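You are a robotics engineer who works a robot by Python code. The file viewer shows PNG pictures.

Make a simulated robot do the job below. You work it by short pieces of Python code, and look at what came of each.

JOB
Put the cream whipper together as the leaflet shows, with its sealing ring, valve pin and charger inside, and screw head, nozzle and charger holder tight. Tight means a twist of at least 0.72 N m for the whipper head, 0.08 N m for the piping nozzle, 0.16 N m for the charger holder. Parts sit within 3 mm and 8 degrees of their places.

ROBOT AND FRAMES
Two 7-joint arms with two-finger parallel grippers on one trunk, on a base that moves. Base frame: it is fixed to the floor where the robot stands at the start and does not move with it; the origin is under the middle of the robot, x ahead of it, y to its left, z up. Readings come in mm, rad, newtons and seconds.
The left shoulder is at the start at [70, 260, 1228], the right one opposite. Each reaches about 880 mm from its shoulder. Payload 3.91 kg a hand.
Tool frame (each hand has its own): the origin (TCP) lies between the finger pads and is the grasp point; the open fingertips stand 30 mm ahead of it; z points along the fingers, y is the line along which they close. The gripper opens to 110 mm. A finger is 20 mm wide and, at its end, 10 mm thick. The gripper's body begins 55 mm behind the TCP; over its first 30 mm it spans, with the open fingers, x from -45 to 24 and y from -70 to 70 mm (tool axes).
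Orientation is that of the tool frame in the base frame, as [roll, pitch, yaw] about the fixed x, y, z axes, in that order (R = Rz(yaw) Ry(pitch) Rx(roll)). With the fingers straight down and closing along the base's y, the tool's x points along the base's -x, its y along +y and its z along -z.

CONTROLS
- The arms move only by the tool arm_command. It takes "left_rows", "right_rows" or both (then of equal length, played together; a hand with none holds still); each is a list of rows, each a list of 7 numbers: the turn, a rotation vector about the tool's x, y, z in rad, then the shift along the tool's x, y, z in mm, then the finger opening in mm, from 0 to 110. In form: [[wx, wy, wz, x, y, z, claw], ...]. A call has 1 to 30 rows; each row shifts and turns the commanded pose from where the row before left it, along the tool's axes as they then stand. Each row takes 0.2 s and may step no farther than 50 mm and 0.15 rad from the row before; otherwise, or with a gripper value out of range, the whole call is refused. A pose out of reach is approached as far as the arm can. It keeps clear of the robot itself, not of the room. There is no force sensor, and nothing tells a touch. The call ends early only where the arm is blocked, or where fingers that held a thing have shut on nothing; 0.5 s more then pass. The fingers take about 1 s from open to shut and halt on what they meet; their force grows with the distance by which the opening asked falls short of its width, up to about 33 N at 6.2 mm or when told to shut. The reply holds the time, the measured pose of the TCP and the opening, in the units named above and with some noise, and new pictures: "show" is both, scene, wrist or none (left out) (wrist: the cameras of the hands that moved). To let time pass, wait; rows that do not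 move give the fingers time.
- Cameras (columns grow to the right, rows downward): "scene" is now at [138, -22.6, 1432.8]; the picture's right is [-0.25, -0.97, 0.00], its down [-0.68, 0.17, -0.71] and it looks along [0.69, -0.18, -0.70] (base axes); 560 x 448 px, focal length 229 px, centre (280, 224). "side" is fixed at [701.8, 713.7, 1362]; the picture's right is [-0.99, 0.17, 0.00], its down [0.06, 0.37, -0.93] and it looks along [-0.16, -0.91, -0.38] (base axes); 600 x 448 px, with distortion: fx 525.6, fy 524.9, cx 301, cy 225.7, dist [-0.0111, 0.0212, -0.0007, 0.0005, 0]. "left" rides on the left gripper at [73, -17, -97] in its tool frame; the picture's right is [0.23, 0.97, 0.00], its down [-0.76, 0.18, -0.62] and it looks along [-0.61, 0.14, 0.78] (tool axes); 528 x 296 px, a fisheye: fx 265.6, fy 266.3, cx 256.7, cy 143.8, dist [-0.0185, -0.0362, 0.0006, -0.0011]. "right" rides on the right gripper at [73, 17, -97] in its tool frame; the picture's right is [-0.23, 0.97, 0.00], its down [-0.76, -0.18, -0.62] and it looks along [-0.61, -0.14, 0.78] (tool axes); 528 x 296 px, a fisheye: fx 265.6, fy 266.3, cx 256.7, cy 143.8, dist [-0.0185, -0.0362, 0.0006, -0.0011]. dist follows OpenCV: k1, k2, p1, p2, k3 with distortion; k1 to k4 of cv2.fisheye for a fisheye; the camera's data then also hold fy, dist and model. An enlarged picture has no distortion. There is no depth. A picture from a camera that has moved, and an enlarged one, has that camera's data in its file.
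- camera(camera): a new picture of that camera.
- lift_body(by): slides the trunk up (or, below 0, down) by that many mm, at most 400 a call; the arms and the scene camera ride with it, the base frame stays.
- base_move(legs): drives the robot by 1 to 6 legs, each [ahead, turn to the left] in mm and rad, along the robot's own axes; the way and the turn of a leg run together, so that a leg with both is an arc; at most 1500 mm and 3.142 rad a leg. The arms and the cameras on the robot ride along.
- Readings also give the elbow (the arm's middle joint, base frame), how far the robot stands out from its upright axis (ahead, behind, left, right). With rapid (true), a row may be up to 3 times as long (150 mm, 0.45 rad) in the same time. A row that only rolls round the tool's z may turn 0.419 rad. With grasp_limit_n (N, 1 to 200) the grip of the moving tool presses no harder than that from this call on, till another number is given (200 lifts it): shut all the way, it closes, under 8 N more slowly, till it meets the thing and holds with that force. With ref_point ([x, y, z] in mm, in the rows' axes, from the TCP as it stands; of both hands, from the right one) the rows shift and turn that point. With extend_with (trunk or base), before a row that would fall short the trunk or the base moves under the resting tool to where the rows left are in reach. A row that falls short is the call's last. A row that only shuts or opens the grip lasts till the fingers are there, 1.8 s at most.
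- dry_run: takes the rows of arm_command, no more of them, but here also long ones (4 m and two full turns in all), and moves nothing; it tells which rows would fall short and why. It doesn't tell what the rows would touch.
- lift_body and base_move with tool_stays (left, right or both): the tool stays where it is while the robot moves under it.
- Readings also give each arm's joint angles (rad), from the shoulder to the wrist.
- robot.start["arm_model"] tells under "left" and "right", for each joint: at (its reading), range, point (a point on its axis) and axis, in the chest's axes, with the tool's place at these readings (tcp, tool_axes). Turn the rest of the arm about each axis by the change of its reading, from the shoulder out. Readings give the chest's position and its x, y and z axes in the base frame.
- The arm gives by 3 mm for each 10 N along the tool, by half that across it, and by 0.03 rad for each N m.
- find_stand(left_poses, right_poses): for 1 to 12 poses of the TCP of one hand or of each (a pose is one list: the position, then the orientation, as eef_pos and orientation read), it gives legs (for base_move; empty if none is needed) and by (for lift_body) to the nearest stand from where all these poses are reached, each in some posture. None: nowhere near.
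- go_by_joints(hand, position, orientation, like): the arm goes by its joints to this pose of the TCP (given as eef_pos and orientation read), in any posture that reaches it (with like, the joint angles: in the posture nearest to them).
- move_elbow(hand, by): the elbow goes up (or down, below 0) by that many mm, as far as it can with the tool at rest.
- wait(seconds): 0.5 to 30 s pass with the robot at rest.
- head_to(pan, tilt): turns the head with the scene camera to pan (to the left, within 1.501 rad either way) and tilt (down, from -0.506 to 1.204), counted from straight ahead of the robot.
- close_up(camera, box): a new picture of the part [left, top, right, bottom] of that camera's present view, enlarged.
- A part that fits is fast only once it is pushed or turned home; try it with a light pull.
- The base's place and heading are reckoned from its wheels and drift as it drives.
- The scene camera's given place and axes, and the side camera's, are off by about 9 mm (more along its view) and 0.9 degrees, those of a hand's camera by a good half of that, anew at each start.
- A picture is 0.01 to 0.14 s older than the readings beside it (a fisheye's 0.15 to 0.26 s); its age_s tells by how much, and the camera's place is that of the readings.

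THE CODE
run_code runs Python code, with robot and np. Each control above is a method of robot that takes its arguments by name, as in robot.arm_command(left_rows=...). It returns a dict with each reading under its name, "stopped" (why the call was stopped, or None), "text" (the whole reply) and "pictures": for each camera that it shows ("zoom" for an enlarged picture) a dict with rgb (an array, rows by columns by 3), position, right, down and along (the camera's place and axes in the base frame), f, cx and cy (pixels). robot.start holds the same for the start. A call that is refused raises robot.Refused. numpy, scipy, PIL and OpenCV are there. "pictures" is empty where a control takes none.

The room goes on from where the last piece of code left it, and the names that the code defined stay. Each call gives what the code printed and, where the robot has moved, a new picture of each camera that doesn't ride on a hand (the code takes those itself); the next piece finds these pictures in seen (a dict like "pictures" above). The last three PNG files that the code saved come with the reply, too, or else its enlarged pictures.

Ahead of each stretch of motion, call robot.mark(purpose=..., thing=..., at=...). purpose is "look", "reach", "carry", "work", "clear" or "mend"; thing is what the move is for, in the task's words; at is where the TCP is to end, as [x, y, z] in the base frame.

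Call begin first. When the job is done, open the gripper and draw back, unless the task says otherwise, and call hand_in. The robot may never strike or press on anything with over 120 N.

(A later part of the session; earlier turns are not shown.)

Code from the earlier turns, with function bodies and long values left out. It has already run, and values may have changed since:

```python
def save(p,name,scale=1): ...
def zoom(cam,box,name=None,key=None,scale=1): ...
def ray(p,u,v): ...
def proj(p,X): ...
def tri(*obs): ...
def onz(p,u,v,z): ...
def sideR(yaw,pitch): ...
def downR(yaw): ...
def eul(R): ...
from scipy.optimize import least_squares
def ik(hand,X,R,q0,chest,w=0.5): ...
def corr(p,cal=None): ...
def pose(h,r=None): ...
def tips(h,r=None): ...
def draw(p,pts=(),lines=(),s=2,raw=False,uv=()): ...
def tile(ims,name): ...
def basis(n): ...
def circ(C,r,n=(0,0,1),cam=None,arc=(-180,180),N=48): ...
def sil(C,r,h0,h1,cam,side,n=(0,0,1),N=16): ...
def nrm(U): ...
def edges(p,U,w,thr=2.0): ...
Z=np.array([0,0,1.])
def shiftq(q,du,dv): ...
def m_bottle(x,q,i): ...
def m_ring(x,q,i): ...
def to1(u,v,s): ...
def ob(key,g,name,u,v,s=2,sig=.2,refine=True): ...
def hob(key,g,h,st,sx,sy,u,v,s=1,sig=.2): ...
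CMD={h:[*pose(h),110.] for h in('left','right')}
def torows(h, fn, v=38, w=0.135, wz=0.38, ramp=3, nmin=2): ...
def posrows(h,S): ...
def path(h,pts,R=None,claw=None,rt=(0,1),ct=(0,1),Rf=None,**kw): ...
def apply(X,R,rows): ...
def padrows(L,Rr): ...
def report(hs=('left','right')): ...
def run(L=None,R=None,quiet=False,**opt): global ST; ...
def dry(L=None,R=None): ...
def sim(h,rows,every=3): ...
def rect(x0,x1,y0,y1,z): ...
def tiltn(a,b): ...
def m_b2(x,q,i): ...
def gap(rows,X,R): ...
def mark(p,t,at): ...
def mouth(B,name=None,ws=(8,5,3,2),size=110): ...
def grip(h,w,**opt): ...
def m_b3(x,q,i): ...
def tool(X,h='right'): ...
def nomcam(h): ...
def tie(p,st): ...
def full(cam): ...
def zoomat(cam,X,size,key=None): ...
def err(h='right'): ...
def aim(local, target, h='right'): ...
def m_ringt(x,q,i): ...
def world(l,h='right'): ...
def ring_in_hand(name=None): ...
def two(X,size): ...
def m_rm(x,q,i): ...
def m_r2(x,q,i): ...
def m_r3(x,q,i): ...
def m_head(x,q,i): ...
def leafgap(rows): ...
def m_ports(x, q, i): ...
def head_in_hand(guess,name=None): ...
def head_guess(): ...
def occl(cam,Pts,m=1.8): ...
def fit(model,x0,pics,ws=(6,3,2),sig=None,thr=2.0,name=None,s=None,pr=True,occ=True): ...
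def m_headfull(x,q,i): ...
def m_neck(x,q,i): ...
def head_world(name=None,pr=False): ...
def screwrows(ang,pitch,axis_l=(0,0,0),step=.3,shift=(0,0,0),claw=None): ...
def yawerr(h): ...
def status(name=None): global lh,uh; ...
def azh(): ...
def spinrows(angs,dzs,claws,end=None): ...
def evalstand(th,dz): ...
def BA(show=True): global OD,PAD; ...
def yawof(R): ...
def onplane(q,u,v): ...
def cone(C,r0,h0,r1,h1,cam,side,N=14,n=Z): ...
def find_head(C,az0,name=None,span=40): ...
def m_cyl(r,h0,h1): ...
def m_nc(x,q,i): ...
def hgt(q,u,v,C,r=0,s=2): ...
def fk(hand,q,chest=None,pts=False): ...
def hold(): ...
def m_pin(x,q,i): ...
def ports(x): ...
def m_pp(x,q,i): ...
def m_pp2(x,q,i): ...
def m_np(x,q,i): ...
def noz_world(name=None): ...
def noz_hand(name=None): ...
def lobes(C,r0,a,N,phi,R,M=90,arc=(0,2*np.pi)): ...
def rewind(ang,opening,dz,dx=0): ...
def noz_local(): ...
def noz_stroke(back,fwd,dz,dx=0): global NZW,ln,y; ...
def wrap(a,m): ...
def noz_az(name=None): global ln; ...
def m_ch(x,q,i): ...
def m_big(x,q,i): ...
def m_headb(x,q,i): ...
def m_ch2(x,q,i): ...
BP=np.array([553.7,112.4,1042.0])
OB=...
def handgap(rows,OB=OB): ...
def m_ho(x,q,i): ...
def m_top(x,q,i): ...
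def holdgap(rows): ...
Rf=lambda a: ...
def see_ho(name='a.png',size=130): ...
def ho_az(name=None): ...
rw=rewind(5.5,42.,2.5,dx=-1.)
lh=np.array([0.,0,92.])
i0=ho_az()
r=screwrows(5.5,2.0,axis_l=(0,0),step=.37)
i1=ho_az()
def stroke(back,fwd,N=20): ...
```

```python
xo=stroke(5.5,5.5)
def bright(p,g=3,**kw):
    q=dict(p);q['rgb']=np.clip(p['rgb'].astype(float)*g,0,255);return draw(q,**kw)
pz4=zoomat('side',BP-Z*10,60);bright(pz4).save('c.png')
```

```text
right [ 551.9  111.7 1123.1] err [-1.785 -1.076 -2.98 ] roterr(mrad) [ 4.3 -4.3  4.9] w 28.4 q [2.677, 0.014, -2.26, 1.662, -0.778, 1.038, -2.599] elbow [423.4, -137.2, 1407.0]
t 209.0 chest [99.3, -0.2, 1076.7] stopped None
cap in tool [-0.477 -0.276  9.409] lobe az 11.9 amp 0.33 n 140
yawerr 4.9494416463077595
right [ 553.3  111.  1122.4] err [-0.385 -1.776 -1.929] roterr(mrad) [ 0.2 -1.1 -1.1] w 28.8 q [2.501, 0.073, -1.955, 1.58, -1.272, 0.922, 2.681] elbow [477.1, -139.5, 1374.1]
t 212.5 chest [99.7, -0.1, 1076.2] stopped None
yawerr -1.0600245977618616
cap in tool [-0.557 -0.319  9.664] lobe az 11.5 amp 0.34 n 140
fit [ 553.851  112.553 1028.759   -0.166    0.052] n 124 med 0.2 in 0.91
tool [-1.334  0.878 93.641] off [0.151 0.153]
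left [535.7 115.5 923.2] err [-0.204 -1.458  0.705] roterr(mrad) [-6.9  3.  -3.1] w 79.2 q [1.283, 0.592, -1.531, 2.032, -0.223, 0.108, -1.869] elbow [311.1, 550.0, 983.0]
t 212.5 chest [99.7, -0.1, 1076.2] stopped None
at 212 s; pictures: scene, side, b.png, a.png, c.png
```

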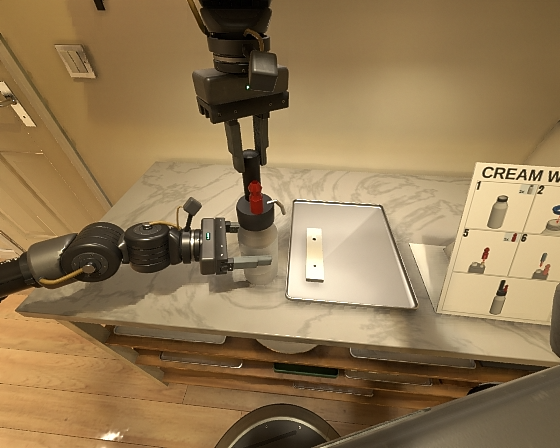

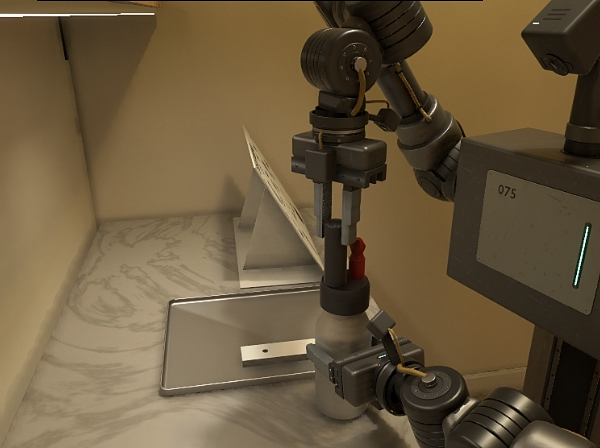

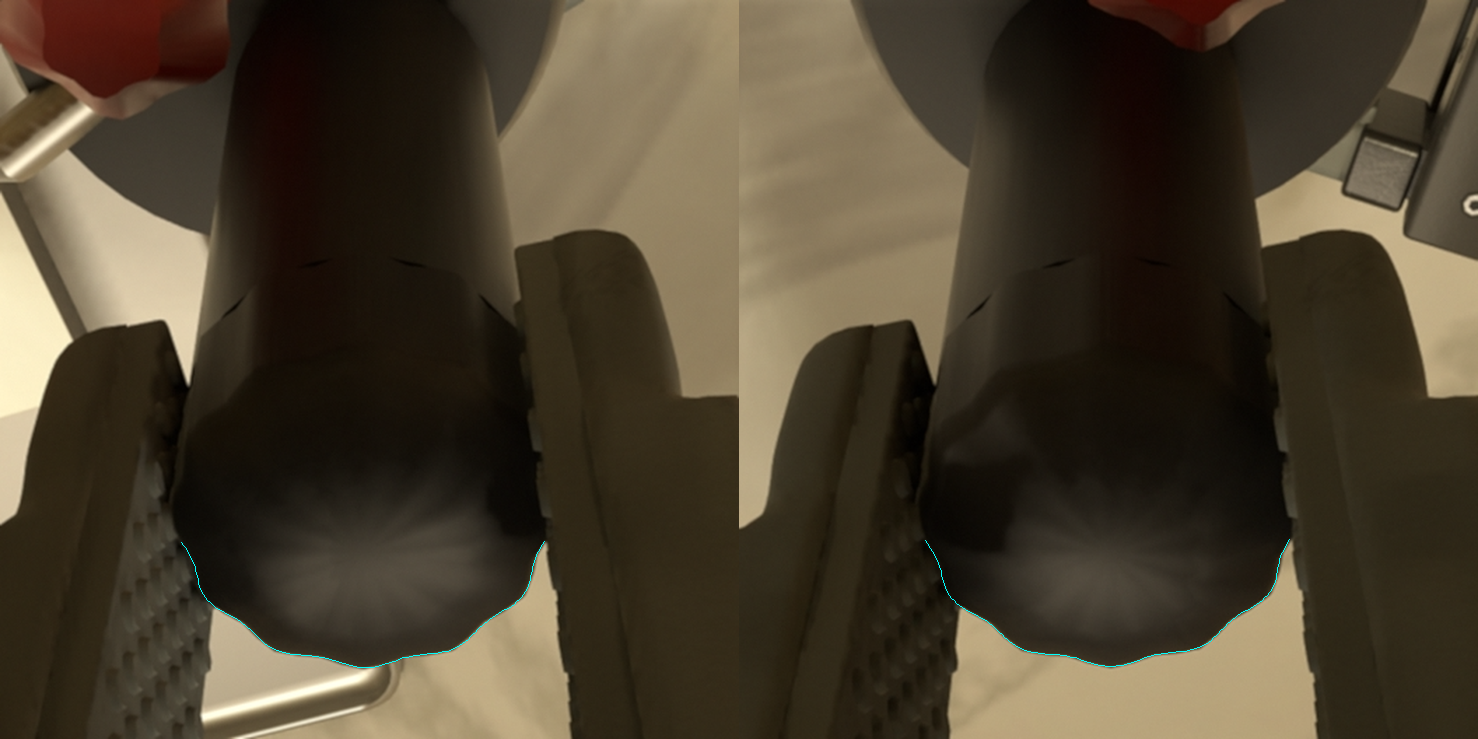

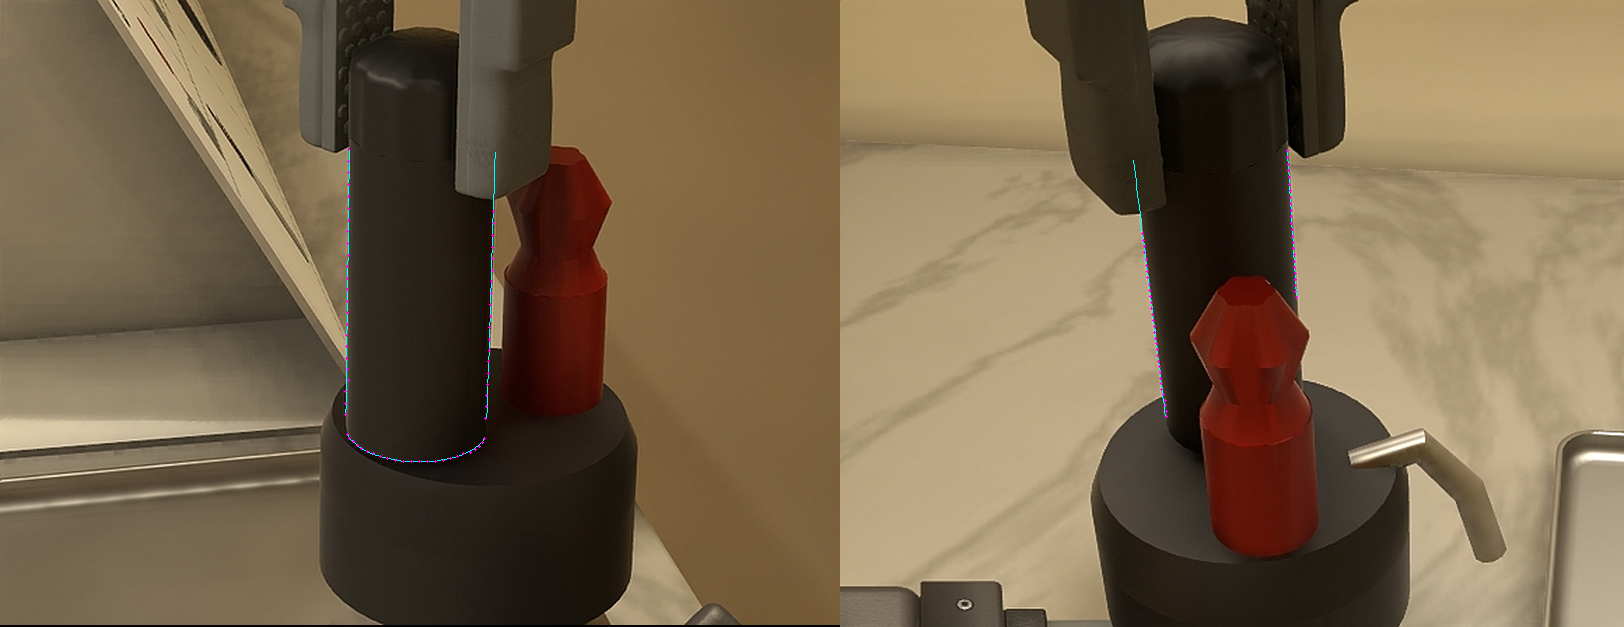

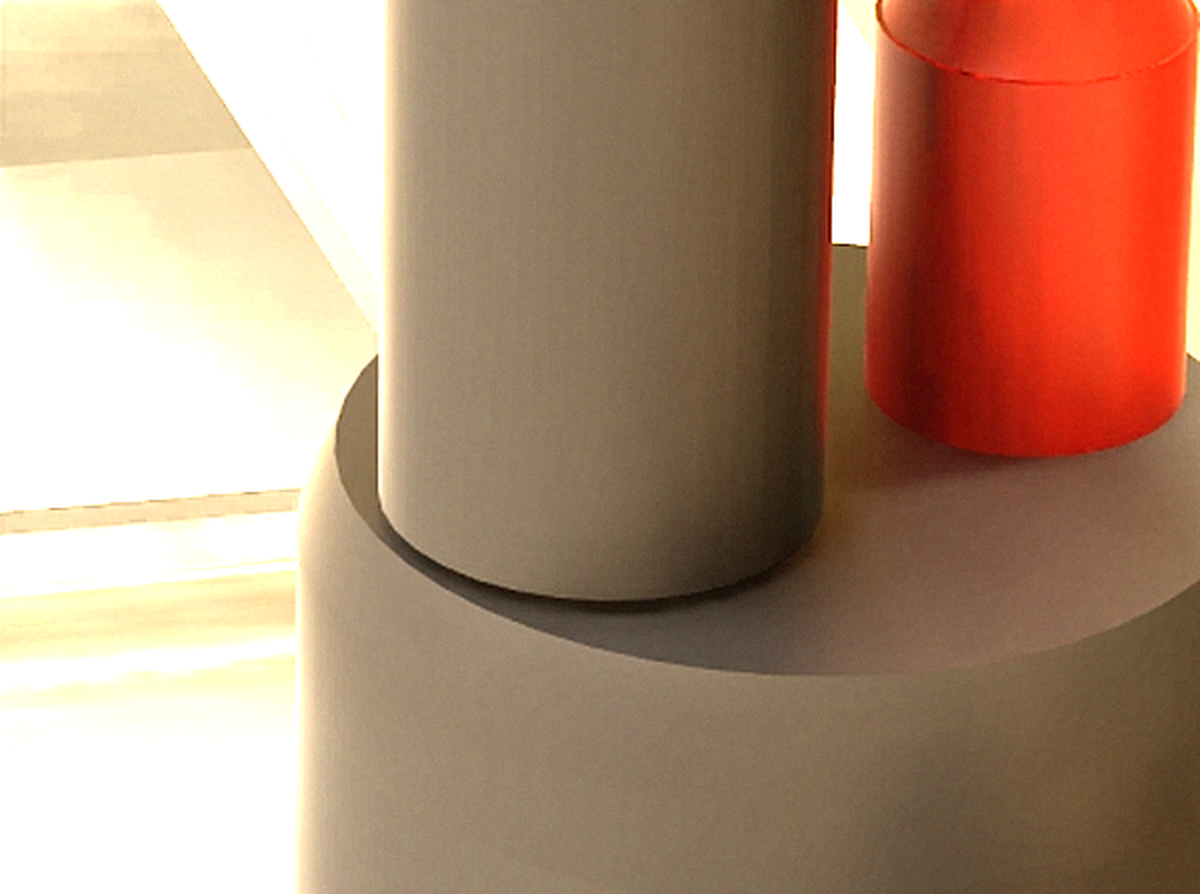

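```python
rw=rewind(4.6,42.,0);del rw[1]
run(R=rw+[[0.]*6+[0.]],grasp_limit_n=20)
i0=ho_az();print('yawerr',yawerr('right'))
angs=[.37]*7+[.3,.2,.15,.1]
r=[[0,0,a,0,0,2*a/(2*np.pi),0.] for a in angs];print(sum(angs))
run(R=r+hold());print('yawerr',yawerr('right'))
i1=ho_az();tile([i0,i1],'b.png');xo=see_ho(None);report(['left'])
pz5=zoomat('side',BP-Z*10,60);bright(pz5).save('c.png')
```

```text
right [ 553.1  111.3 1122.5] err [-0.585 -1.476 -1.829] roterr(mrad) [ 3.7 -1.8  4.9] w 29.3 q [2.635, 0.031, -2.192, 1.642, -0.899, 1.021, -1.759] elbow [438.5, -138.9, 1398.6]
t 217.0 chest [99.4, -0.2, 1076.2] stopped None
cap in tool [-0.125 -0.106  9.281] lobe az 5.5 amp 0.35 n 140
yawerr 4.936671995617814
3.34
right [ 553.8  112.3 1119.7] err [ 0.115 -0.476 -3.566] roterr(mrad) [ 2.7 -3.8 10.9] w 28.7 q [2.515, 0.07, -1.976, 1.588, -1.239, 0.93, 1.428] elbow [473.1, -137.2, 1374.5]
t 219.6 chest [99.8, 0.1, 1076.4] stopped None
yawerr 10.937955141362758
cap in tool [ 0.166 -0.33   9.73 ] lobe az -11.4 amp 0.27 n 140
fit [ 553.926  112.545 1027.575   -0.399   -0.005] n 117 med 0.2 in 0.88
tool [-0.083  0.21  92.125] off [0.226 0.145]
left [535.6 115.5 923.2] err [-0.304 -1.458  0.705] roterr(mrad) [-7.6  1.8 -4.2] w 79.2 q [1.285, 0.592, -1.531, 2.03, -0.225, 0.115, -1.869] elbow [311.1, 550.0, 983.0]
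t 219.6 chest [99.8, 0.1, 1076.4] stopped None
at 220 s; pictures: scene, side, b.png, c.png
```

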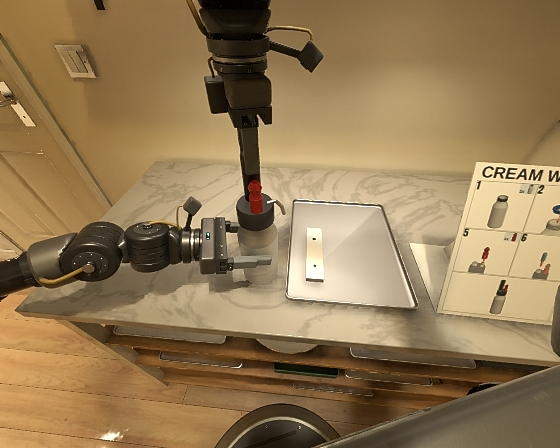

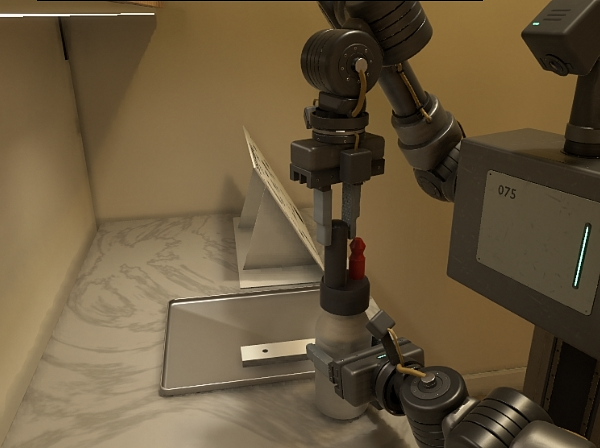

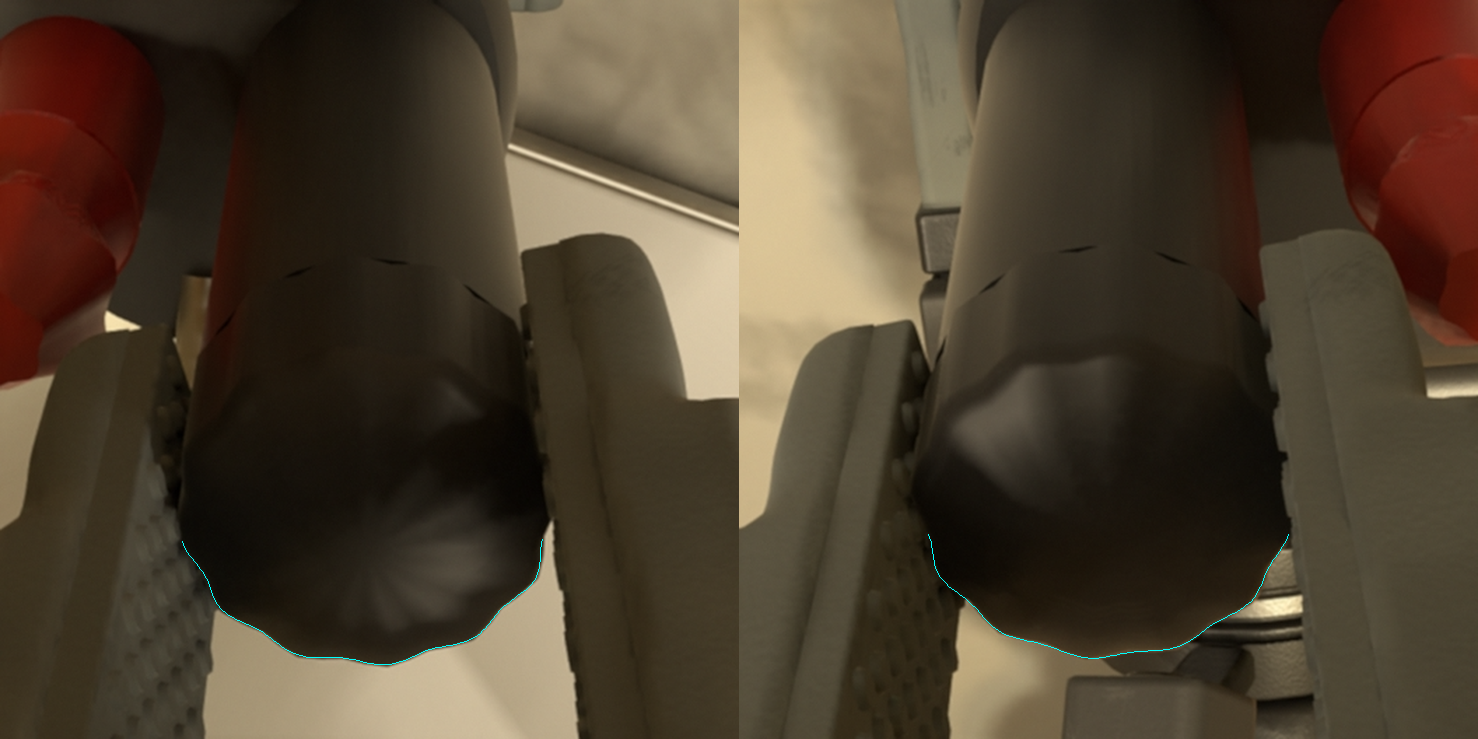

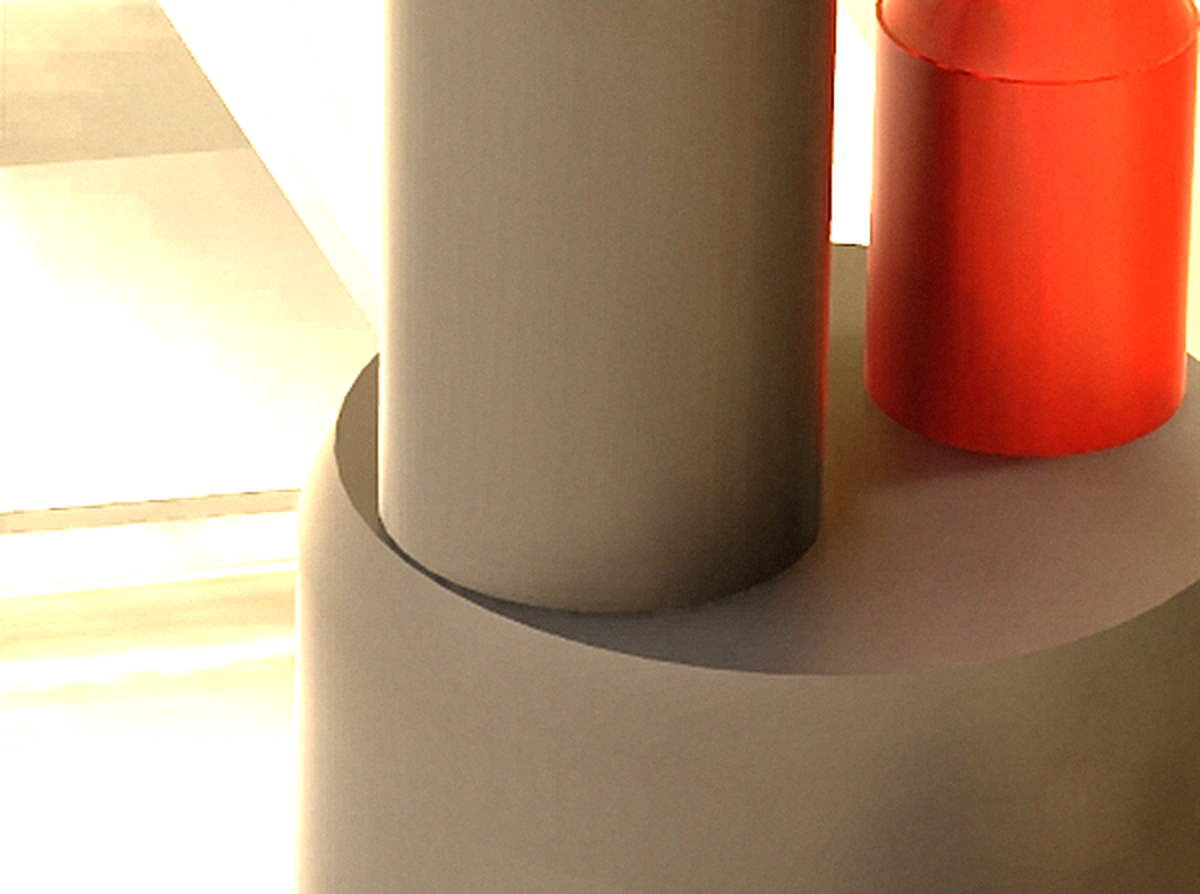

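```python
run(R=[[0.]*7,[0,0,.08,0,0,0,0.],[0,0,.08,0,0,0,0.]]+hold(),grasp_limit_n=26);print('yawerr',yawerr('right'))
i2=ho_az();tile([i1,i2],'b.png');xo=see_ho(None);report(['left'])
ps=two(np.array([539,107,960.]),380);tile([draw(p,s=1.5) for p in ps],'a.png')
```

```text
right [ 554.1  112.3 1119.7] err [ 0.415 -0.476 -3.566] roterr(mrad) [ 2.6 -2.  14.9] w 28.3 q [2.527, 0.066, -2.004, 1.599, -1.196, 0.941, 1.6] elbow [469.1, -137.1, 1380.8]
t 220.9 chest [99.3, 0.7, 1078.1] stopped None
yawerr 14.937665607075177
cap in tool [ 0.035 -0.39  10.164] lobe az -11.5 amp 0.34 n 140
fit [ 553.98   112.362 1027.606   -0.434    0.053] n 132 med 0.22 in 0.9
tool [ 0.094  0.339 92.093] off [ 0.28  -0.038]
left [535.6 115.4 923.2] err [-0.304 -1.558  0.705] roterr(mrad) [-5.8  2.8 -9.1] w 79.2 q [1.283, 0.59, -1.532, 2.026, -0.225, 0.12, -1.871] elbow [308.5, 550.2, 984.2]
t 220.9 chest [99.3, 0.7, 1078.1] stopped None
at 221 s; pictures: scene, side, b.png, a.png
```

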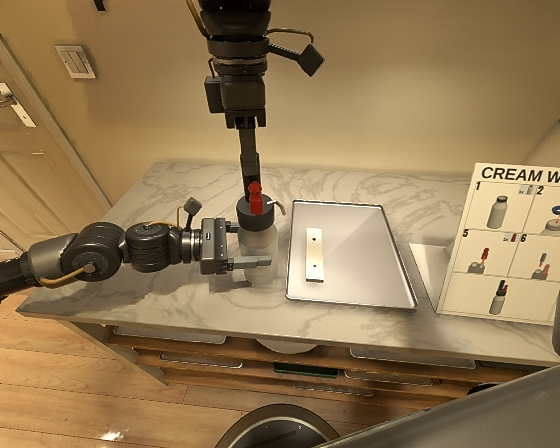

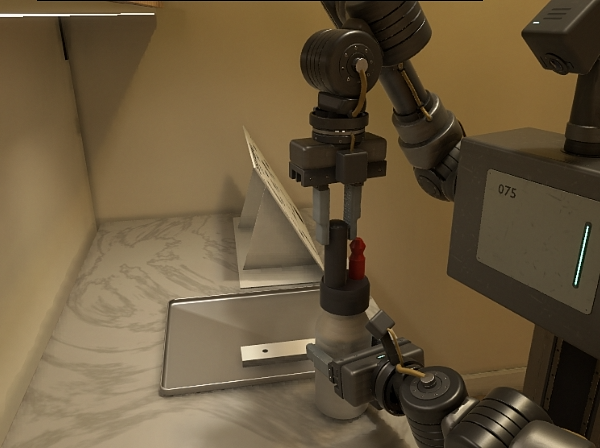

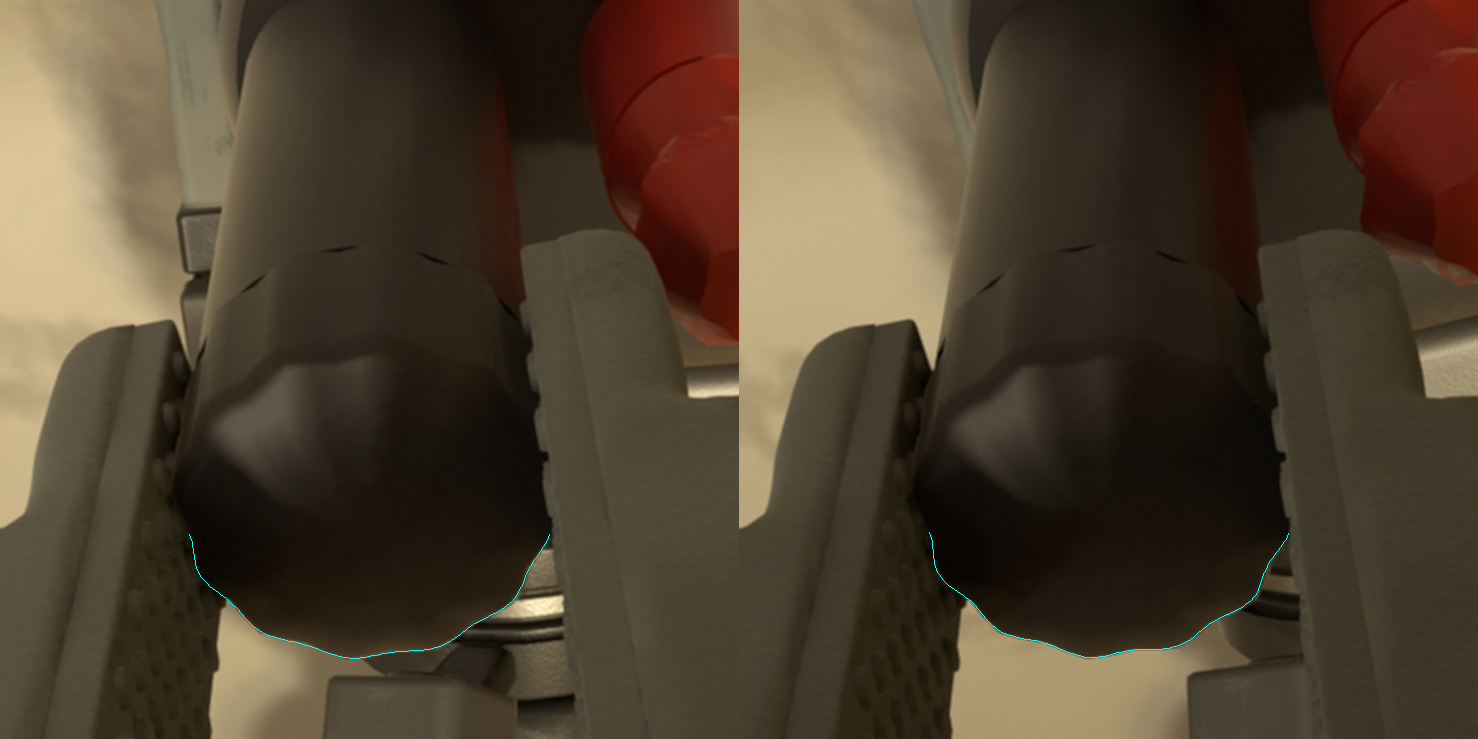

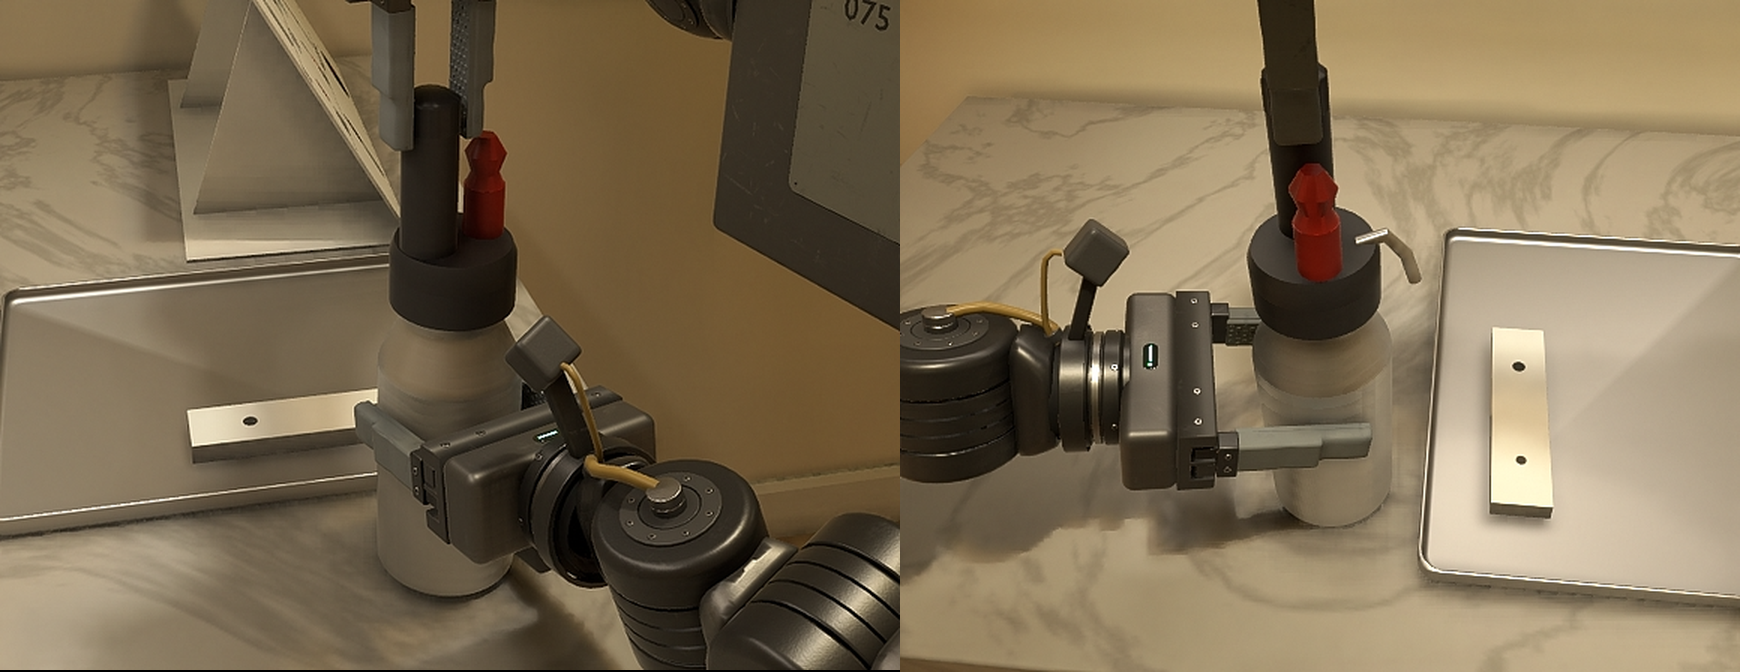

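```python
run(R=[[0,0,.08,0,0,0,0.],[0,0,.08,0,0,0,0.]]+hold());print('yawerr',yawerr('right'))
i3=ho_az();tile([i2,i3],'b.png');xo=see_ho(None);report(['left'])
ps2=two(np.array([539,107,960.]),380);tile([draw(p,s=1.5) for p in ps2],'a.png')
```

```text
right [ 552.5  111.7 1120.8] err [-1.185 -1.076 -2.466] roterr(mrad) [ 8.9  1.4 17.9] w 28.7 q [2.508, 0.075, -1.972, 1.59, -1.234, 0.929, 1.744] elbow [474.6, -136.4, 1377.6]
t 221.7 chest [99.5, 0.7, 1078.1] stopped None
yawerr 17.942816927460044
cap in tool [ 0.741 -0.199  9.753] lobe az -14.8 amp 0.33 n 140
fit [ 554.08   111.943 1027.669   -0.165   -0.143] n 122 med 0.17 in 0.88
tool [ 0.747 -1.651 93.127] off [ 0.38  -0.457]
left [535.8 115.3 923.3] err [-0.104 -1.658  0.805] roterr(mrad) [ -4.    4.  -11.1] w 79.2 q [1.286, 0.59, -1.532, 2.025, -0.227, 0.122, -1.871] elbow [310.2, 552.7, 987.6]
t 221.7 chest [99.5, 0.7, 1078.1] stopped None
at 222 s; pictures: scene, side, b.png, a.png
```

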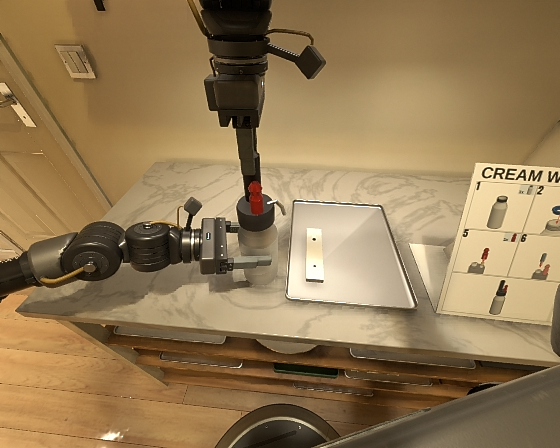

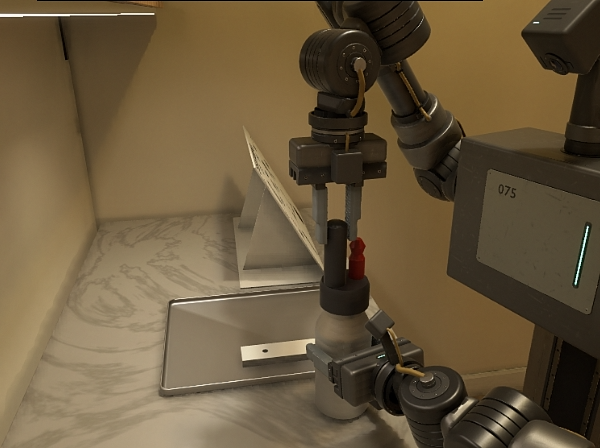

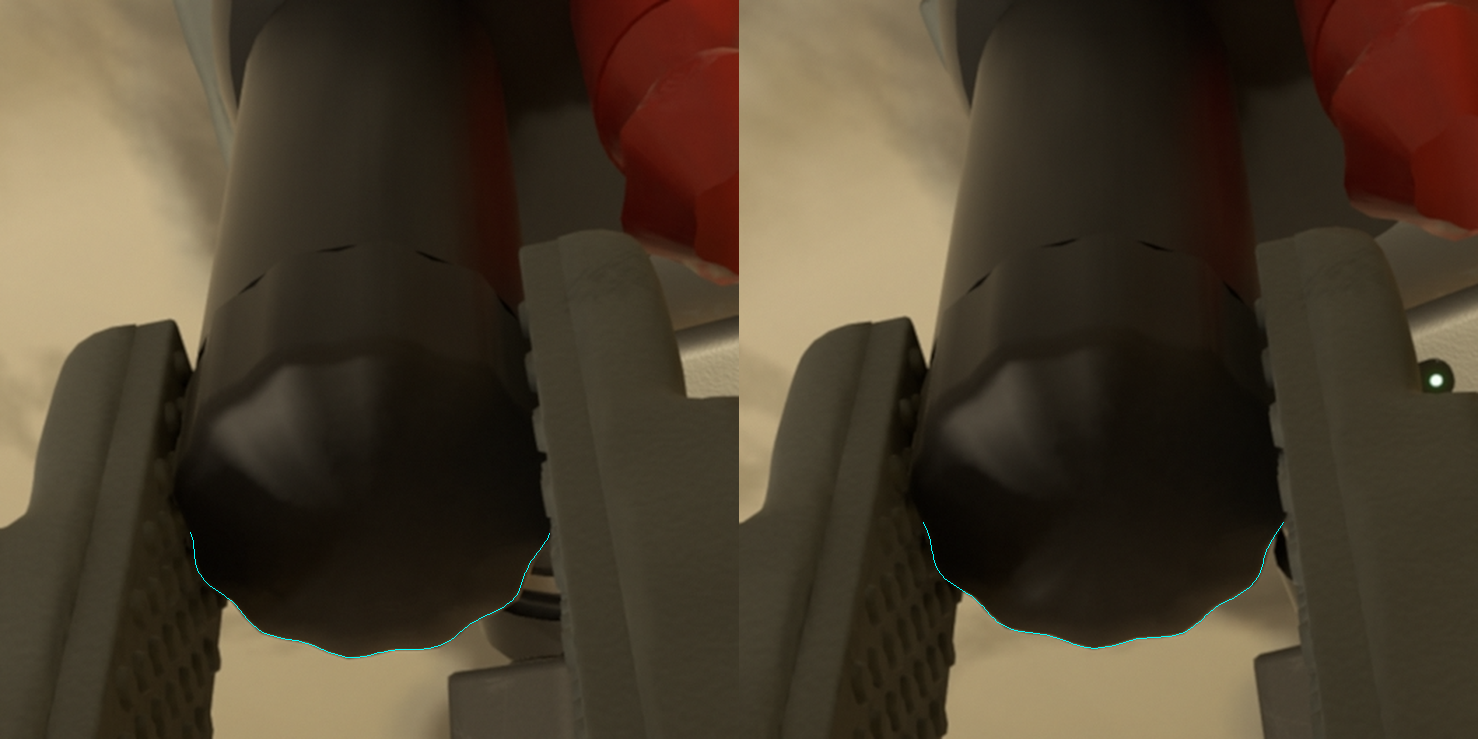

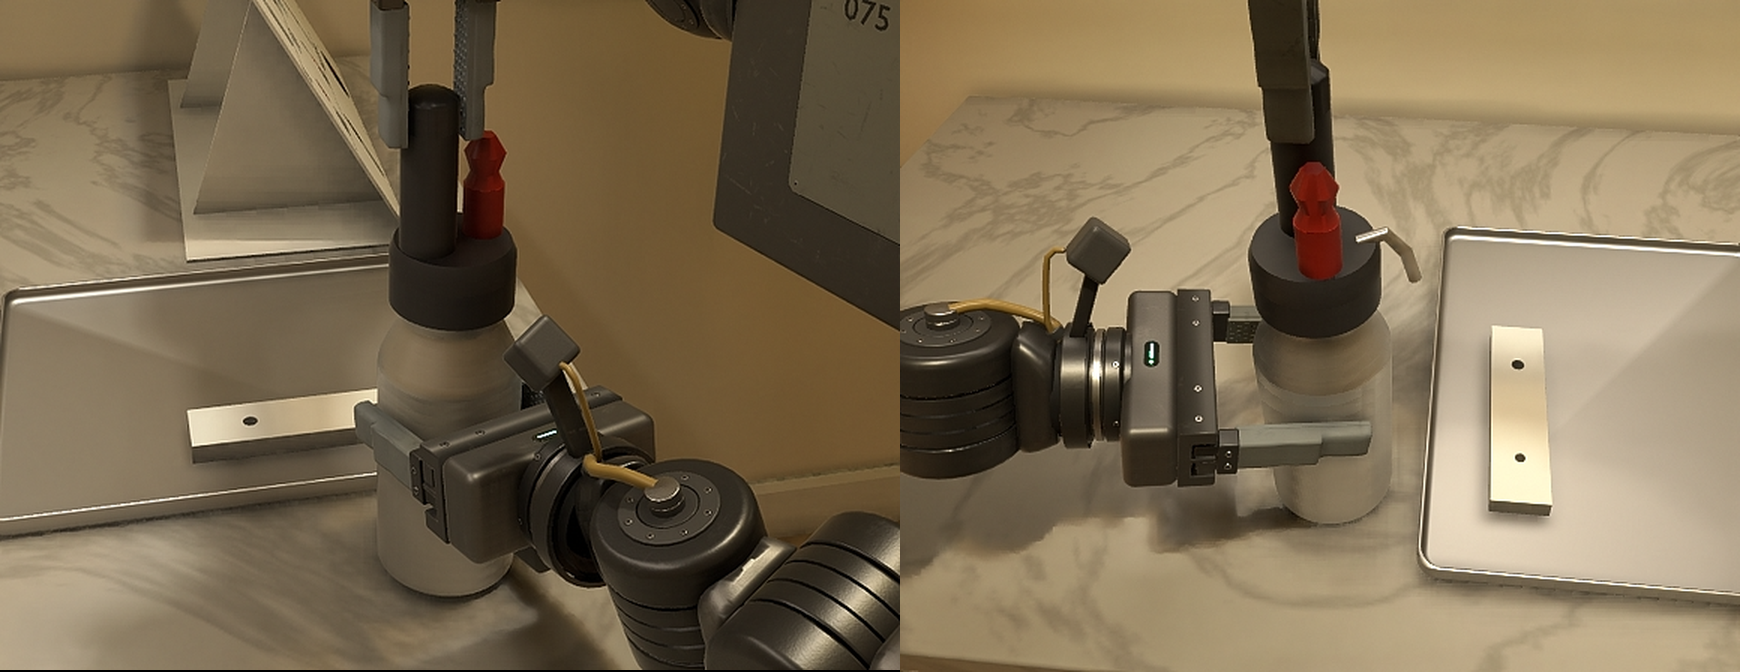

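```python
run(R=[[0,0,.06,0,0,0,0.],[0,0,.06,0,0,0,0.]]+hold());print('yawerr',yawerr('right'))
i4=ho_az();tile([i3,i4],'b.png');xo=see_ho(None);report(['left'])
```

```text
right [ 552.4  111.8 1121. ] err [-1.285 -0.976 -2.266] roterr(mrad) [ 7.2  4.3 12. ] w 29.1 q [2.519, 0.073, -1.984, 1.59, -1.218, 0.937, 1.871] elbow [473.6, -137.9, 1375.0]
t 222.5 chest [99.9, 0.7, 1077.1] stopped None
yawerr 11.95627615360623
cap in tool [ 1.093 -0.141  9.693] lobe az 5.5 amp 0.33 n 139
fit [ 553.896  112.41  1027.659   -0.222   -0.01 ] n 121 med 0.15 in 0.88
tool [-0.001 -1.905 93.336] off [0.196 0.01 ]
left [535.7 115.5 923.2] err [-0.204 -1.458  0.705] roterr(mrad) [ -5.8   2.8 -11.1] w 79.2 q [1.286, 0.59, -1.531, 2.026, -0.227, 0.12, -1.869] elbow [306.2, 552.7, 985.2]
t 222.5 chest [99.9, 0.7, 1077.1] stopped None
at 223 s; pictures: scene, side, b.png
```

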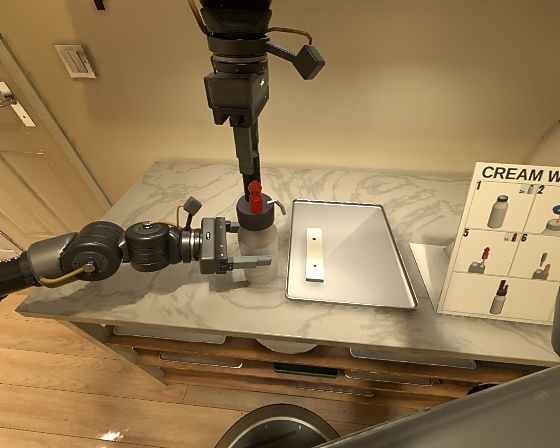

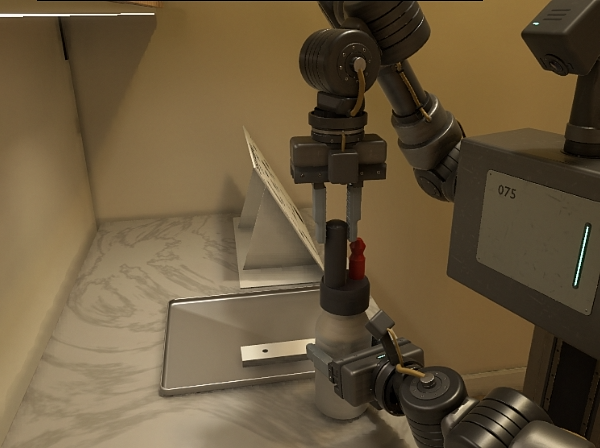

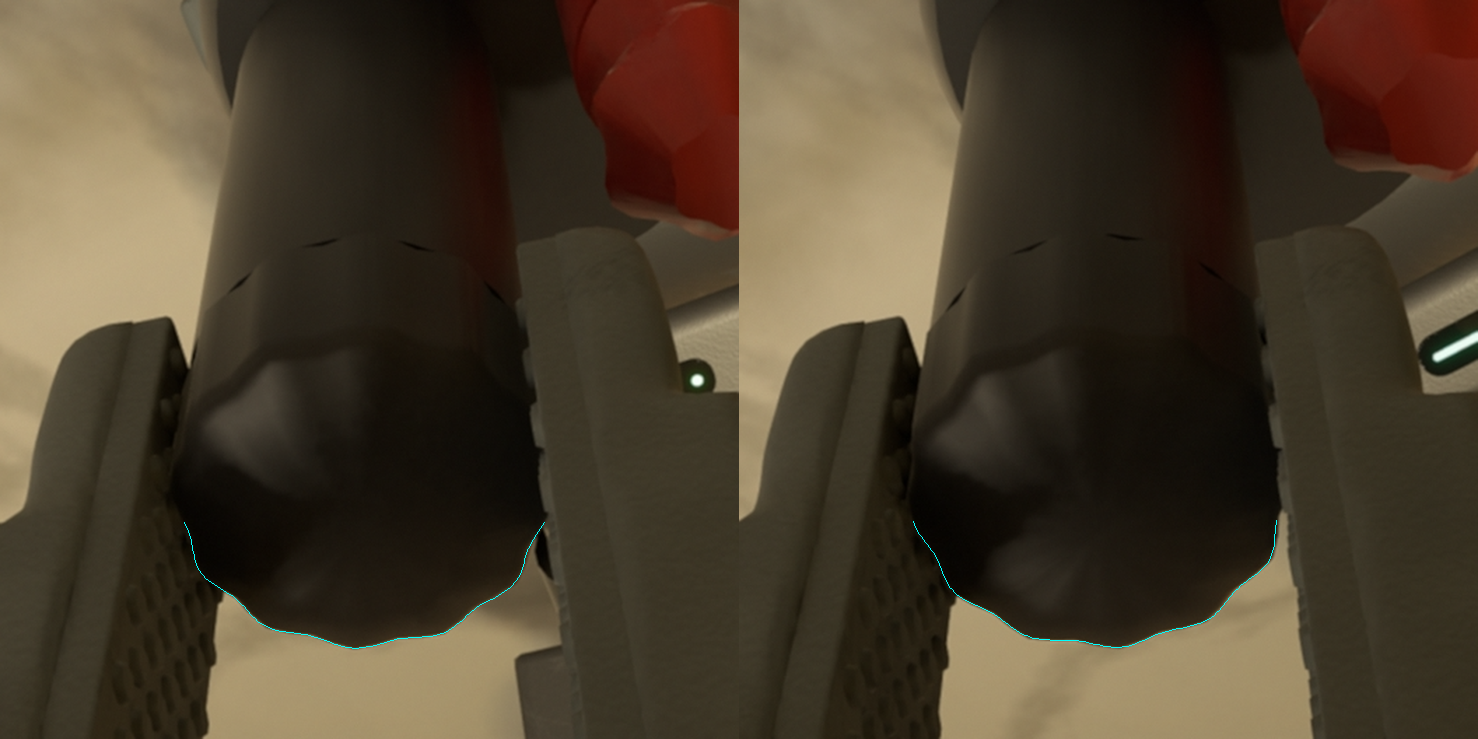

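```python
X0=CMD['right'][0].copy();ER=np.array([520.,-40,1185])
mark('clear','charger holder',ER)
grip('right',60);print('yawerr',yawerr('right'))
i5=ho_az();tile([i4,i5],'b.png');xo=see_ho(None);report(['left'])
pz6=zoomat('side',BP-Z*10,60);bright(pz6).save('c.png')
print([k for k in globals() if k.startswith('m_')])
```

```text
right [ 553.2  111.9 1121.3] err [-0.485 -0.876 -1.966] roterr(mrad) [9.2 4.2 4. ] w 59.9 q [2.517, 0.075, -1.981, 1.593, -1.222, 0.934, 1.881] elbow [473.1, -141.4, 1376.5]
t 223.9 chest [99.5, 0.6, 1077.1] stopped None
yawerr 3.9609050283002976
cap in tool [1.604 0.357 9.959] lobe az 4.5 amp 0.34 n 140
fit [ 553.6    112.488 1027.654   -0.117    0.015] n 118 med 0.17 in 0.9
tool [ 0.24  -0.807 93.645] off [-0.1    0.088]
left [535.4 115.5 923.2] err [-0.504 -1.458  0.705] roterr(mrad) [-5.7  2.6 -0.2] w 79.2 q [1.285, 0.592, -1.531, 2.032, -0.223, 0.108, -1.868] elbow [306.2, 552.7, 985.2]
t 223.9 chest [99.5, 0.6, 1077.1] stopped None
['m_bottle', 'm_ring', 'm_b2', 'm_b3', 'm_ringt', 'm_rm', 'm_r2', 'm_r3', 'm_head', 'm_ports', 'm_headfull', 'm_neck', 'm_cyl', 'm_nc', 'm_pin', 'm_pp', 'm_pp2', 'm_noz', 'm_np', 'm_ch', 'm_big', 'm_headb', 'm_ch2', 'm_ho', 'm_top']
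at 224 s; pictures: scene, side, b.png, c.png
```

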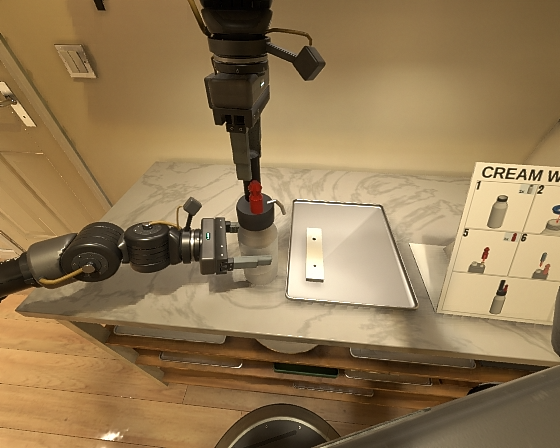

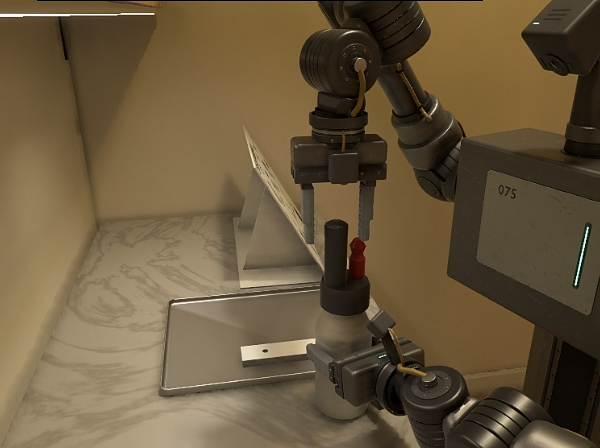

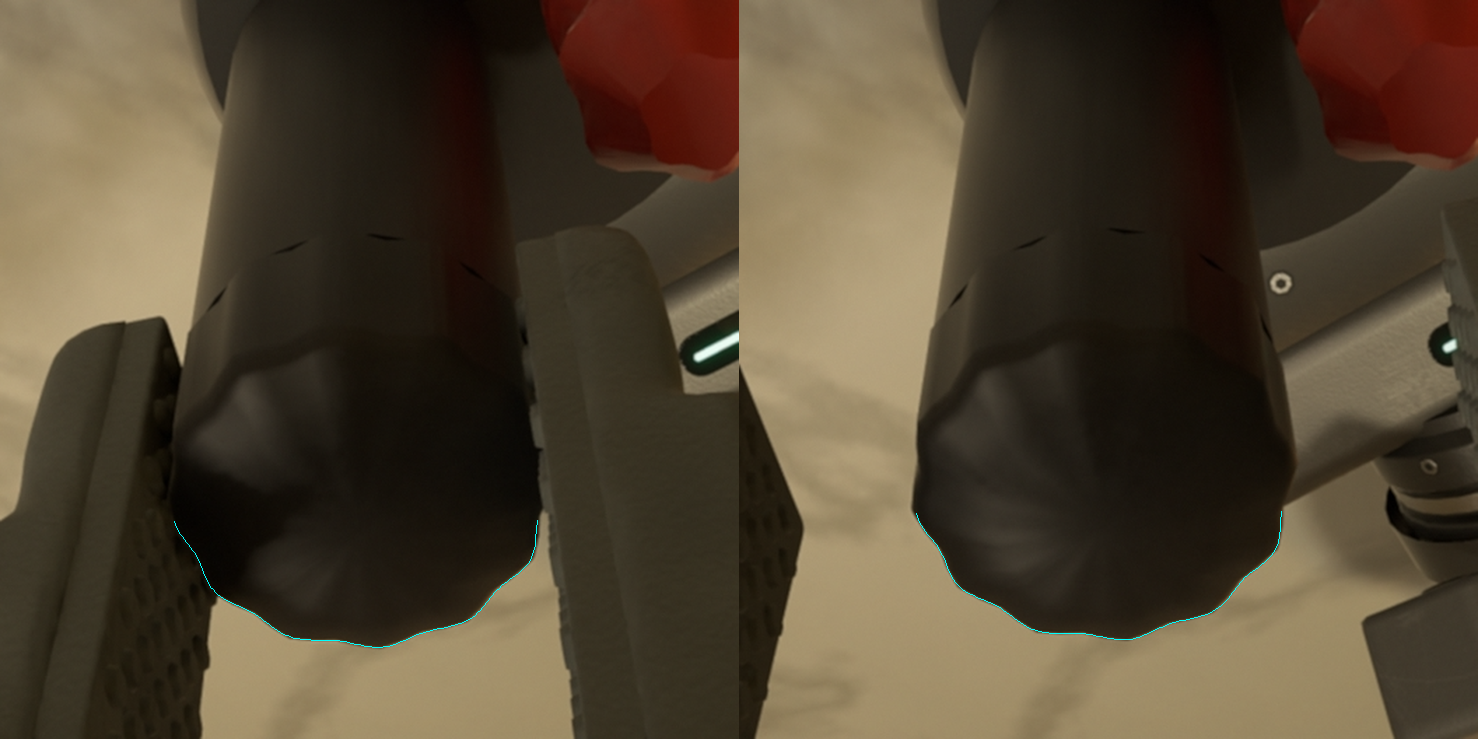

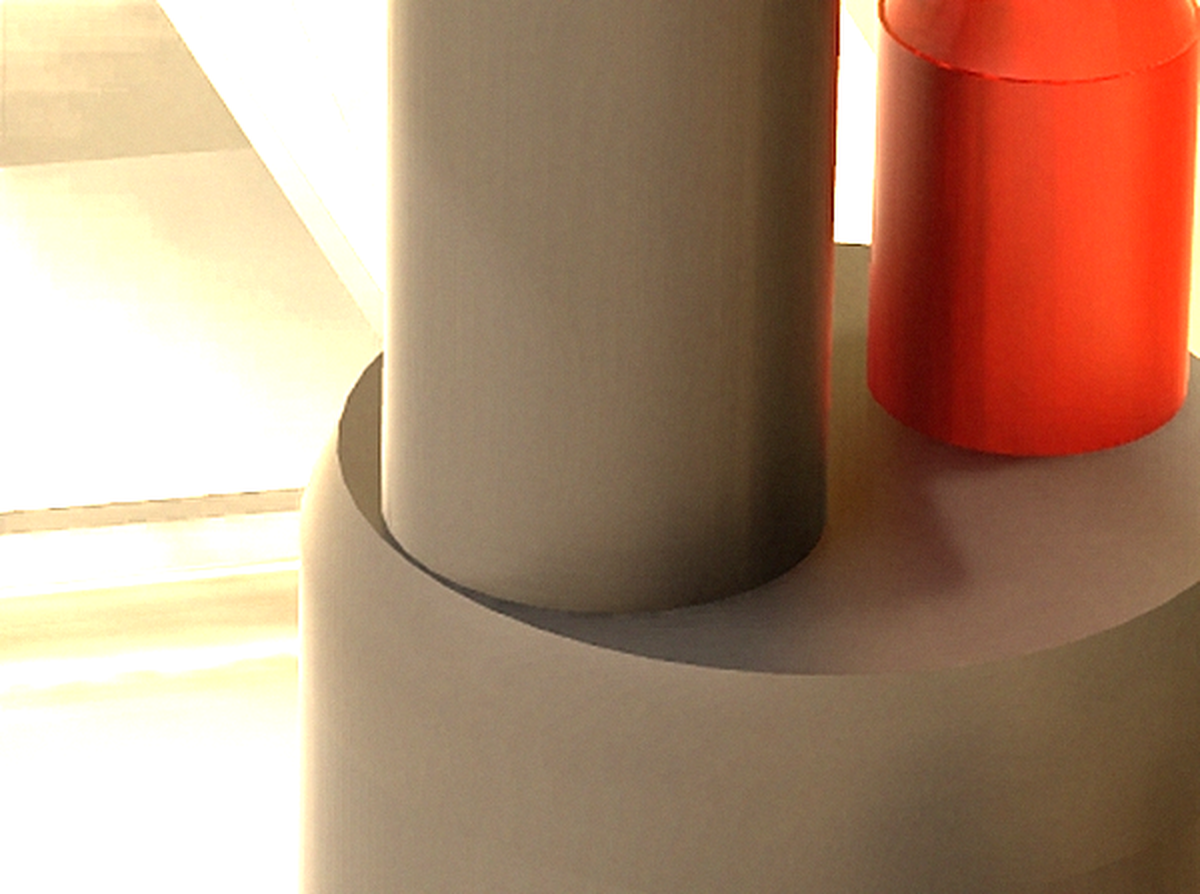

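```python
ps=two(np.array([539,107,860.]),170)
xb=fit(lambda x,q,i:[sil(x[:3],x[3],12,70,q['position'],s,N=24) for s in(1,-1)],[539,107,820,40],ps,ws=(8,4,2),sig=[3,3,.05,2],name='a.png')
T,R=pose('left');print('bottle in left tool',R.T@(np.r_[xb[:2],T[2]]-T))
XL,RL,_=CMD['left'];back=-RL[:,2];EL=XL+back*130
rl=path('left',[EL],v=18);rl=[r[:6]+[110.] for r in rl]
rr=path('right',[X0+Z*40,X0+[-5,-30,62],ER],v=30)
print(EL);dry(L=rl,R=rr);sim('left',rl,3);sim('right',rr,3);print(leafgap(rr))
print(handgap(rr,np.concatenate([OB,circ([553.7,112.4,1112],15,N=16),circ([553.7,112.4,1095],15,N=16),[[553.7,112.4,1115]]])))
```

```text
fit [538.516 106.907 820.     39.909] n 26 med 0.12 in 0.92
bottle in left tool [ 1.705 -0.217  8.977]
[495.087 237.856 947.351]
rows 10
every row is in reach
0 [534. 122. 924.] [ 1.29  0.61 -1.53  2.04 -0.23  0.12 -1.87] 0.0 [305. 557. 986.]
3 [521. 162. 932.] [ 1.3   0.72 -1.52  2.07 -0.23  0.19 -1.86] 0.0 [273. 583. 998.]
6 [505. 208. 941.] [ 1.32  0.84 -1.51  2.1  -0.24  0.3  -1.86] 0.0 [ 234.  607. 1011.]
9 [495. 238. 947.] [ 1.33  0.92 -1.51  2.1  -0.25  0.38 -1.86] 0.0 [ 207.  620. 1019.]
0 [ 554.  113. 1133.] [ 2.54  0.05 -2.01  1.55 -1.24  0.98  1.84] 0.0 [ 463. -134. 1383.]
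3 [ 547.   74. 1185.] [ 2.68  0.09 -2.08  1.54 -1.29  1.11  1.71] 0.0 [ 428. -161. 1410.]
6 [ 528.  -12. 1185.] [ 2.76  0.32 -2.03  1.82 -1.31  1.07  1.76] 0.0 [ 428. -254. 1413.]
8 [ 520.  -40. 1185.] [ 2.79  0.39 -2.03  1.89 -1.33  1.07  1.77] 0.0 [ 424. -283. 1412.]
[317. 323. 323. 323. 323. 322. 298. 283. 276.]
[ 15.  18.  38.  49.  63.  83. 108. 126. 135.]
at 224 s; pictures: scene, side, a.png
```

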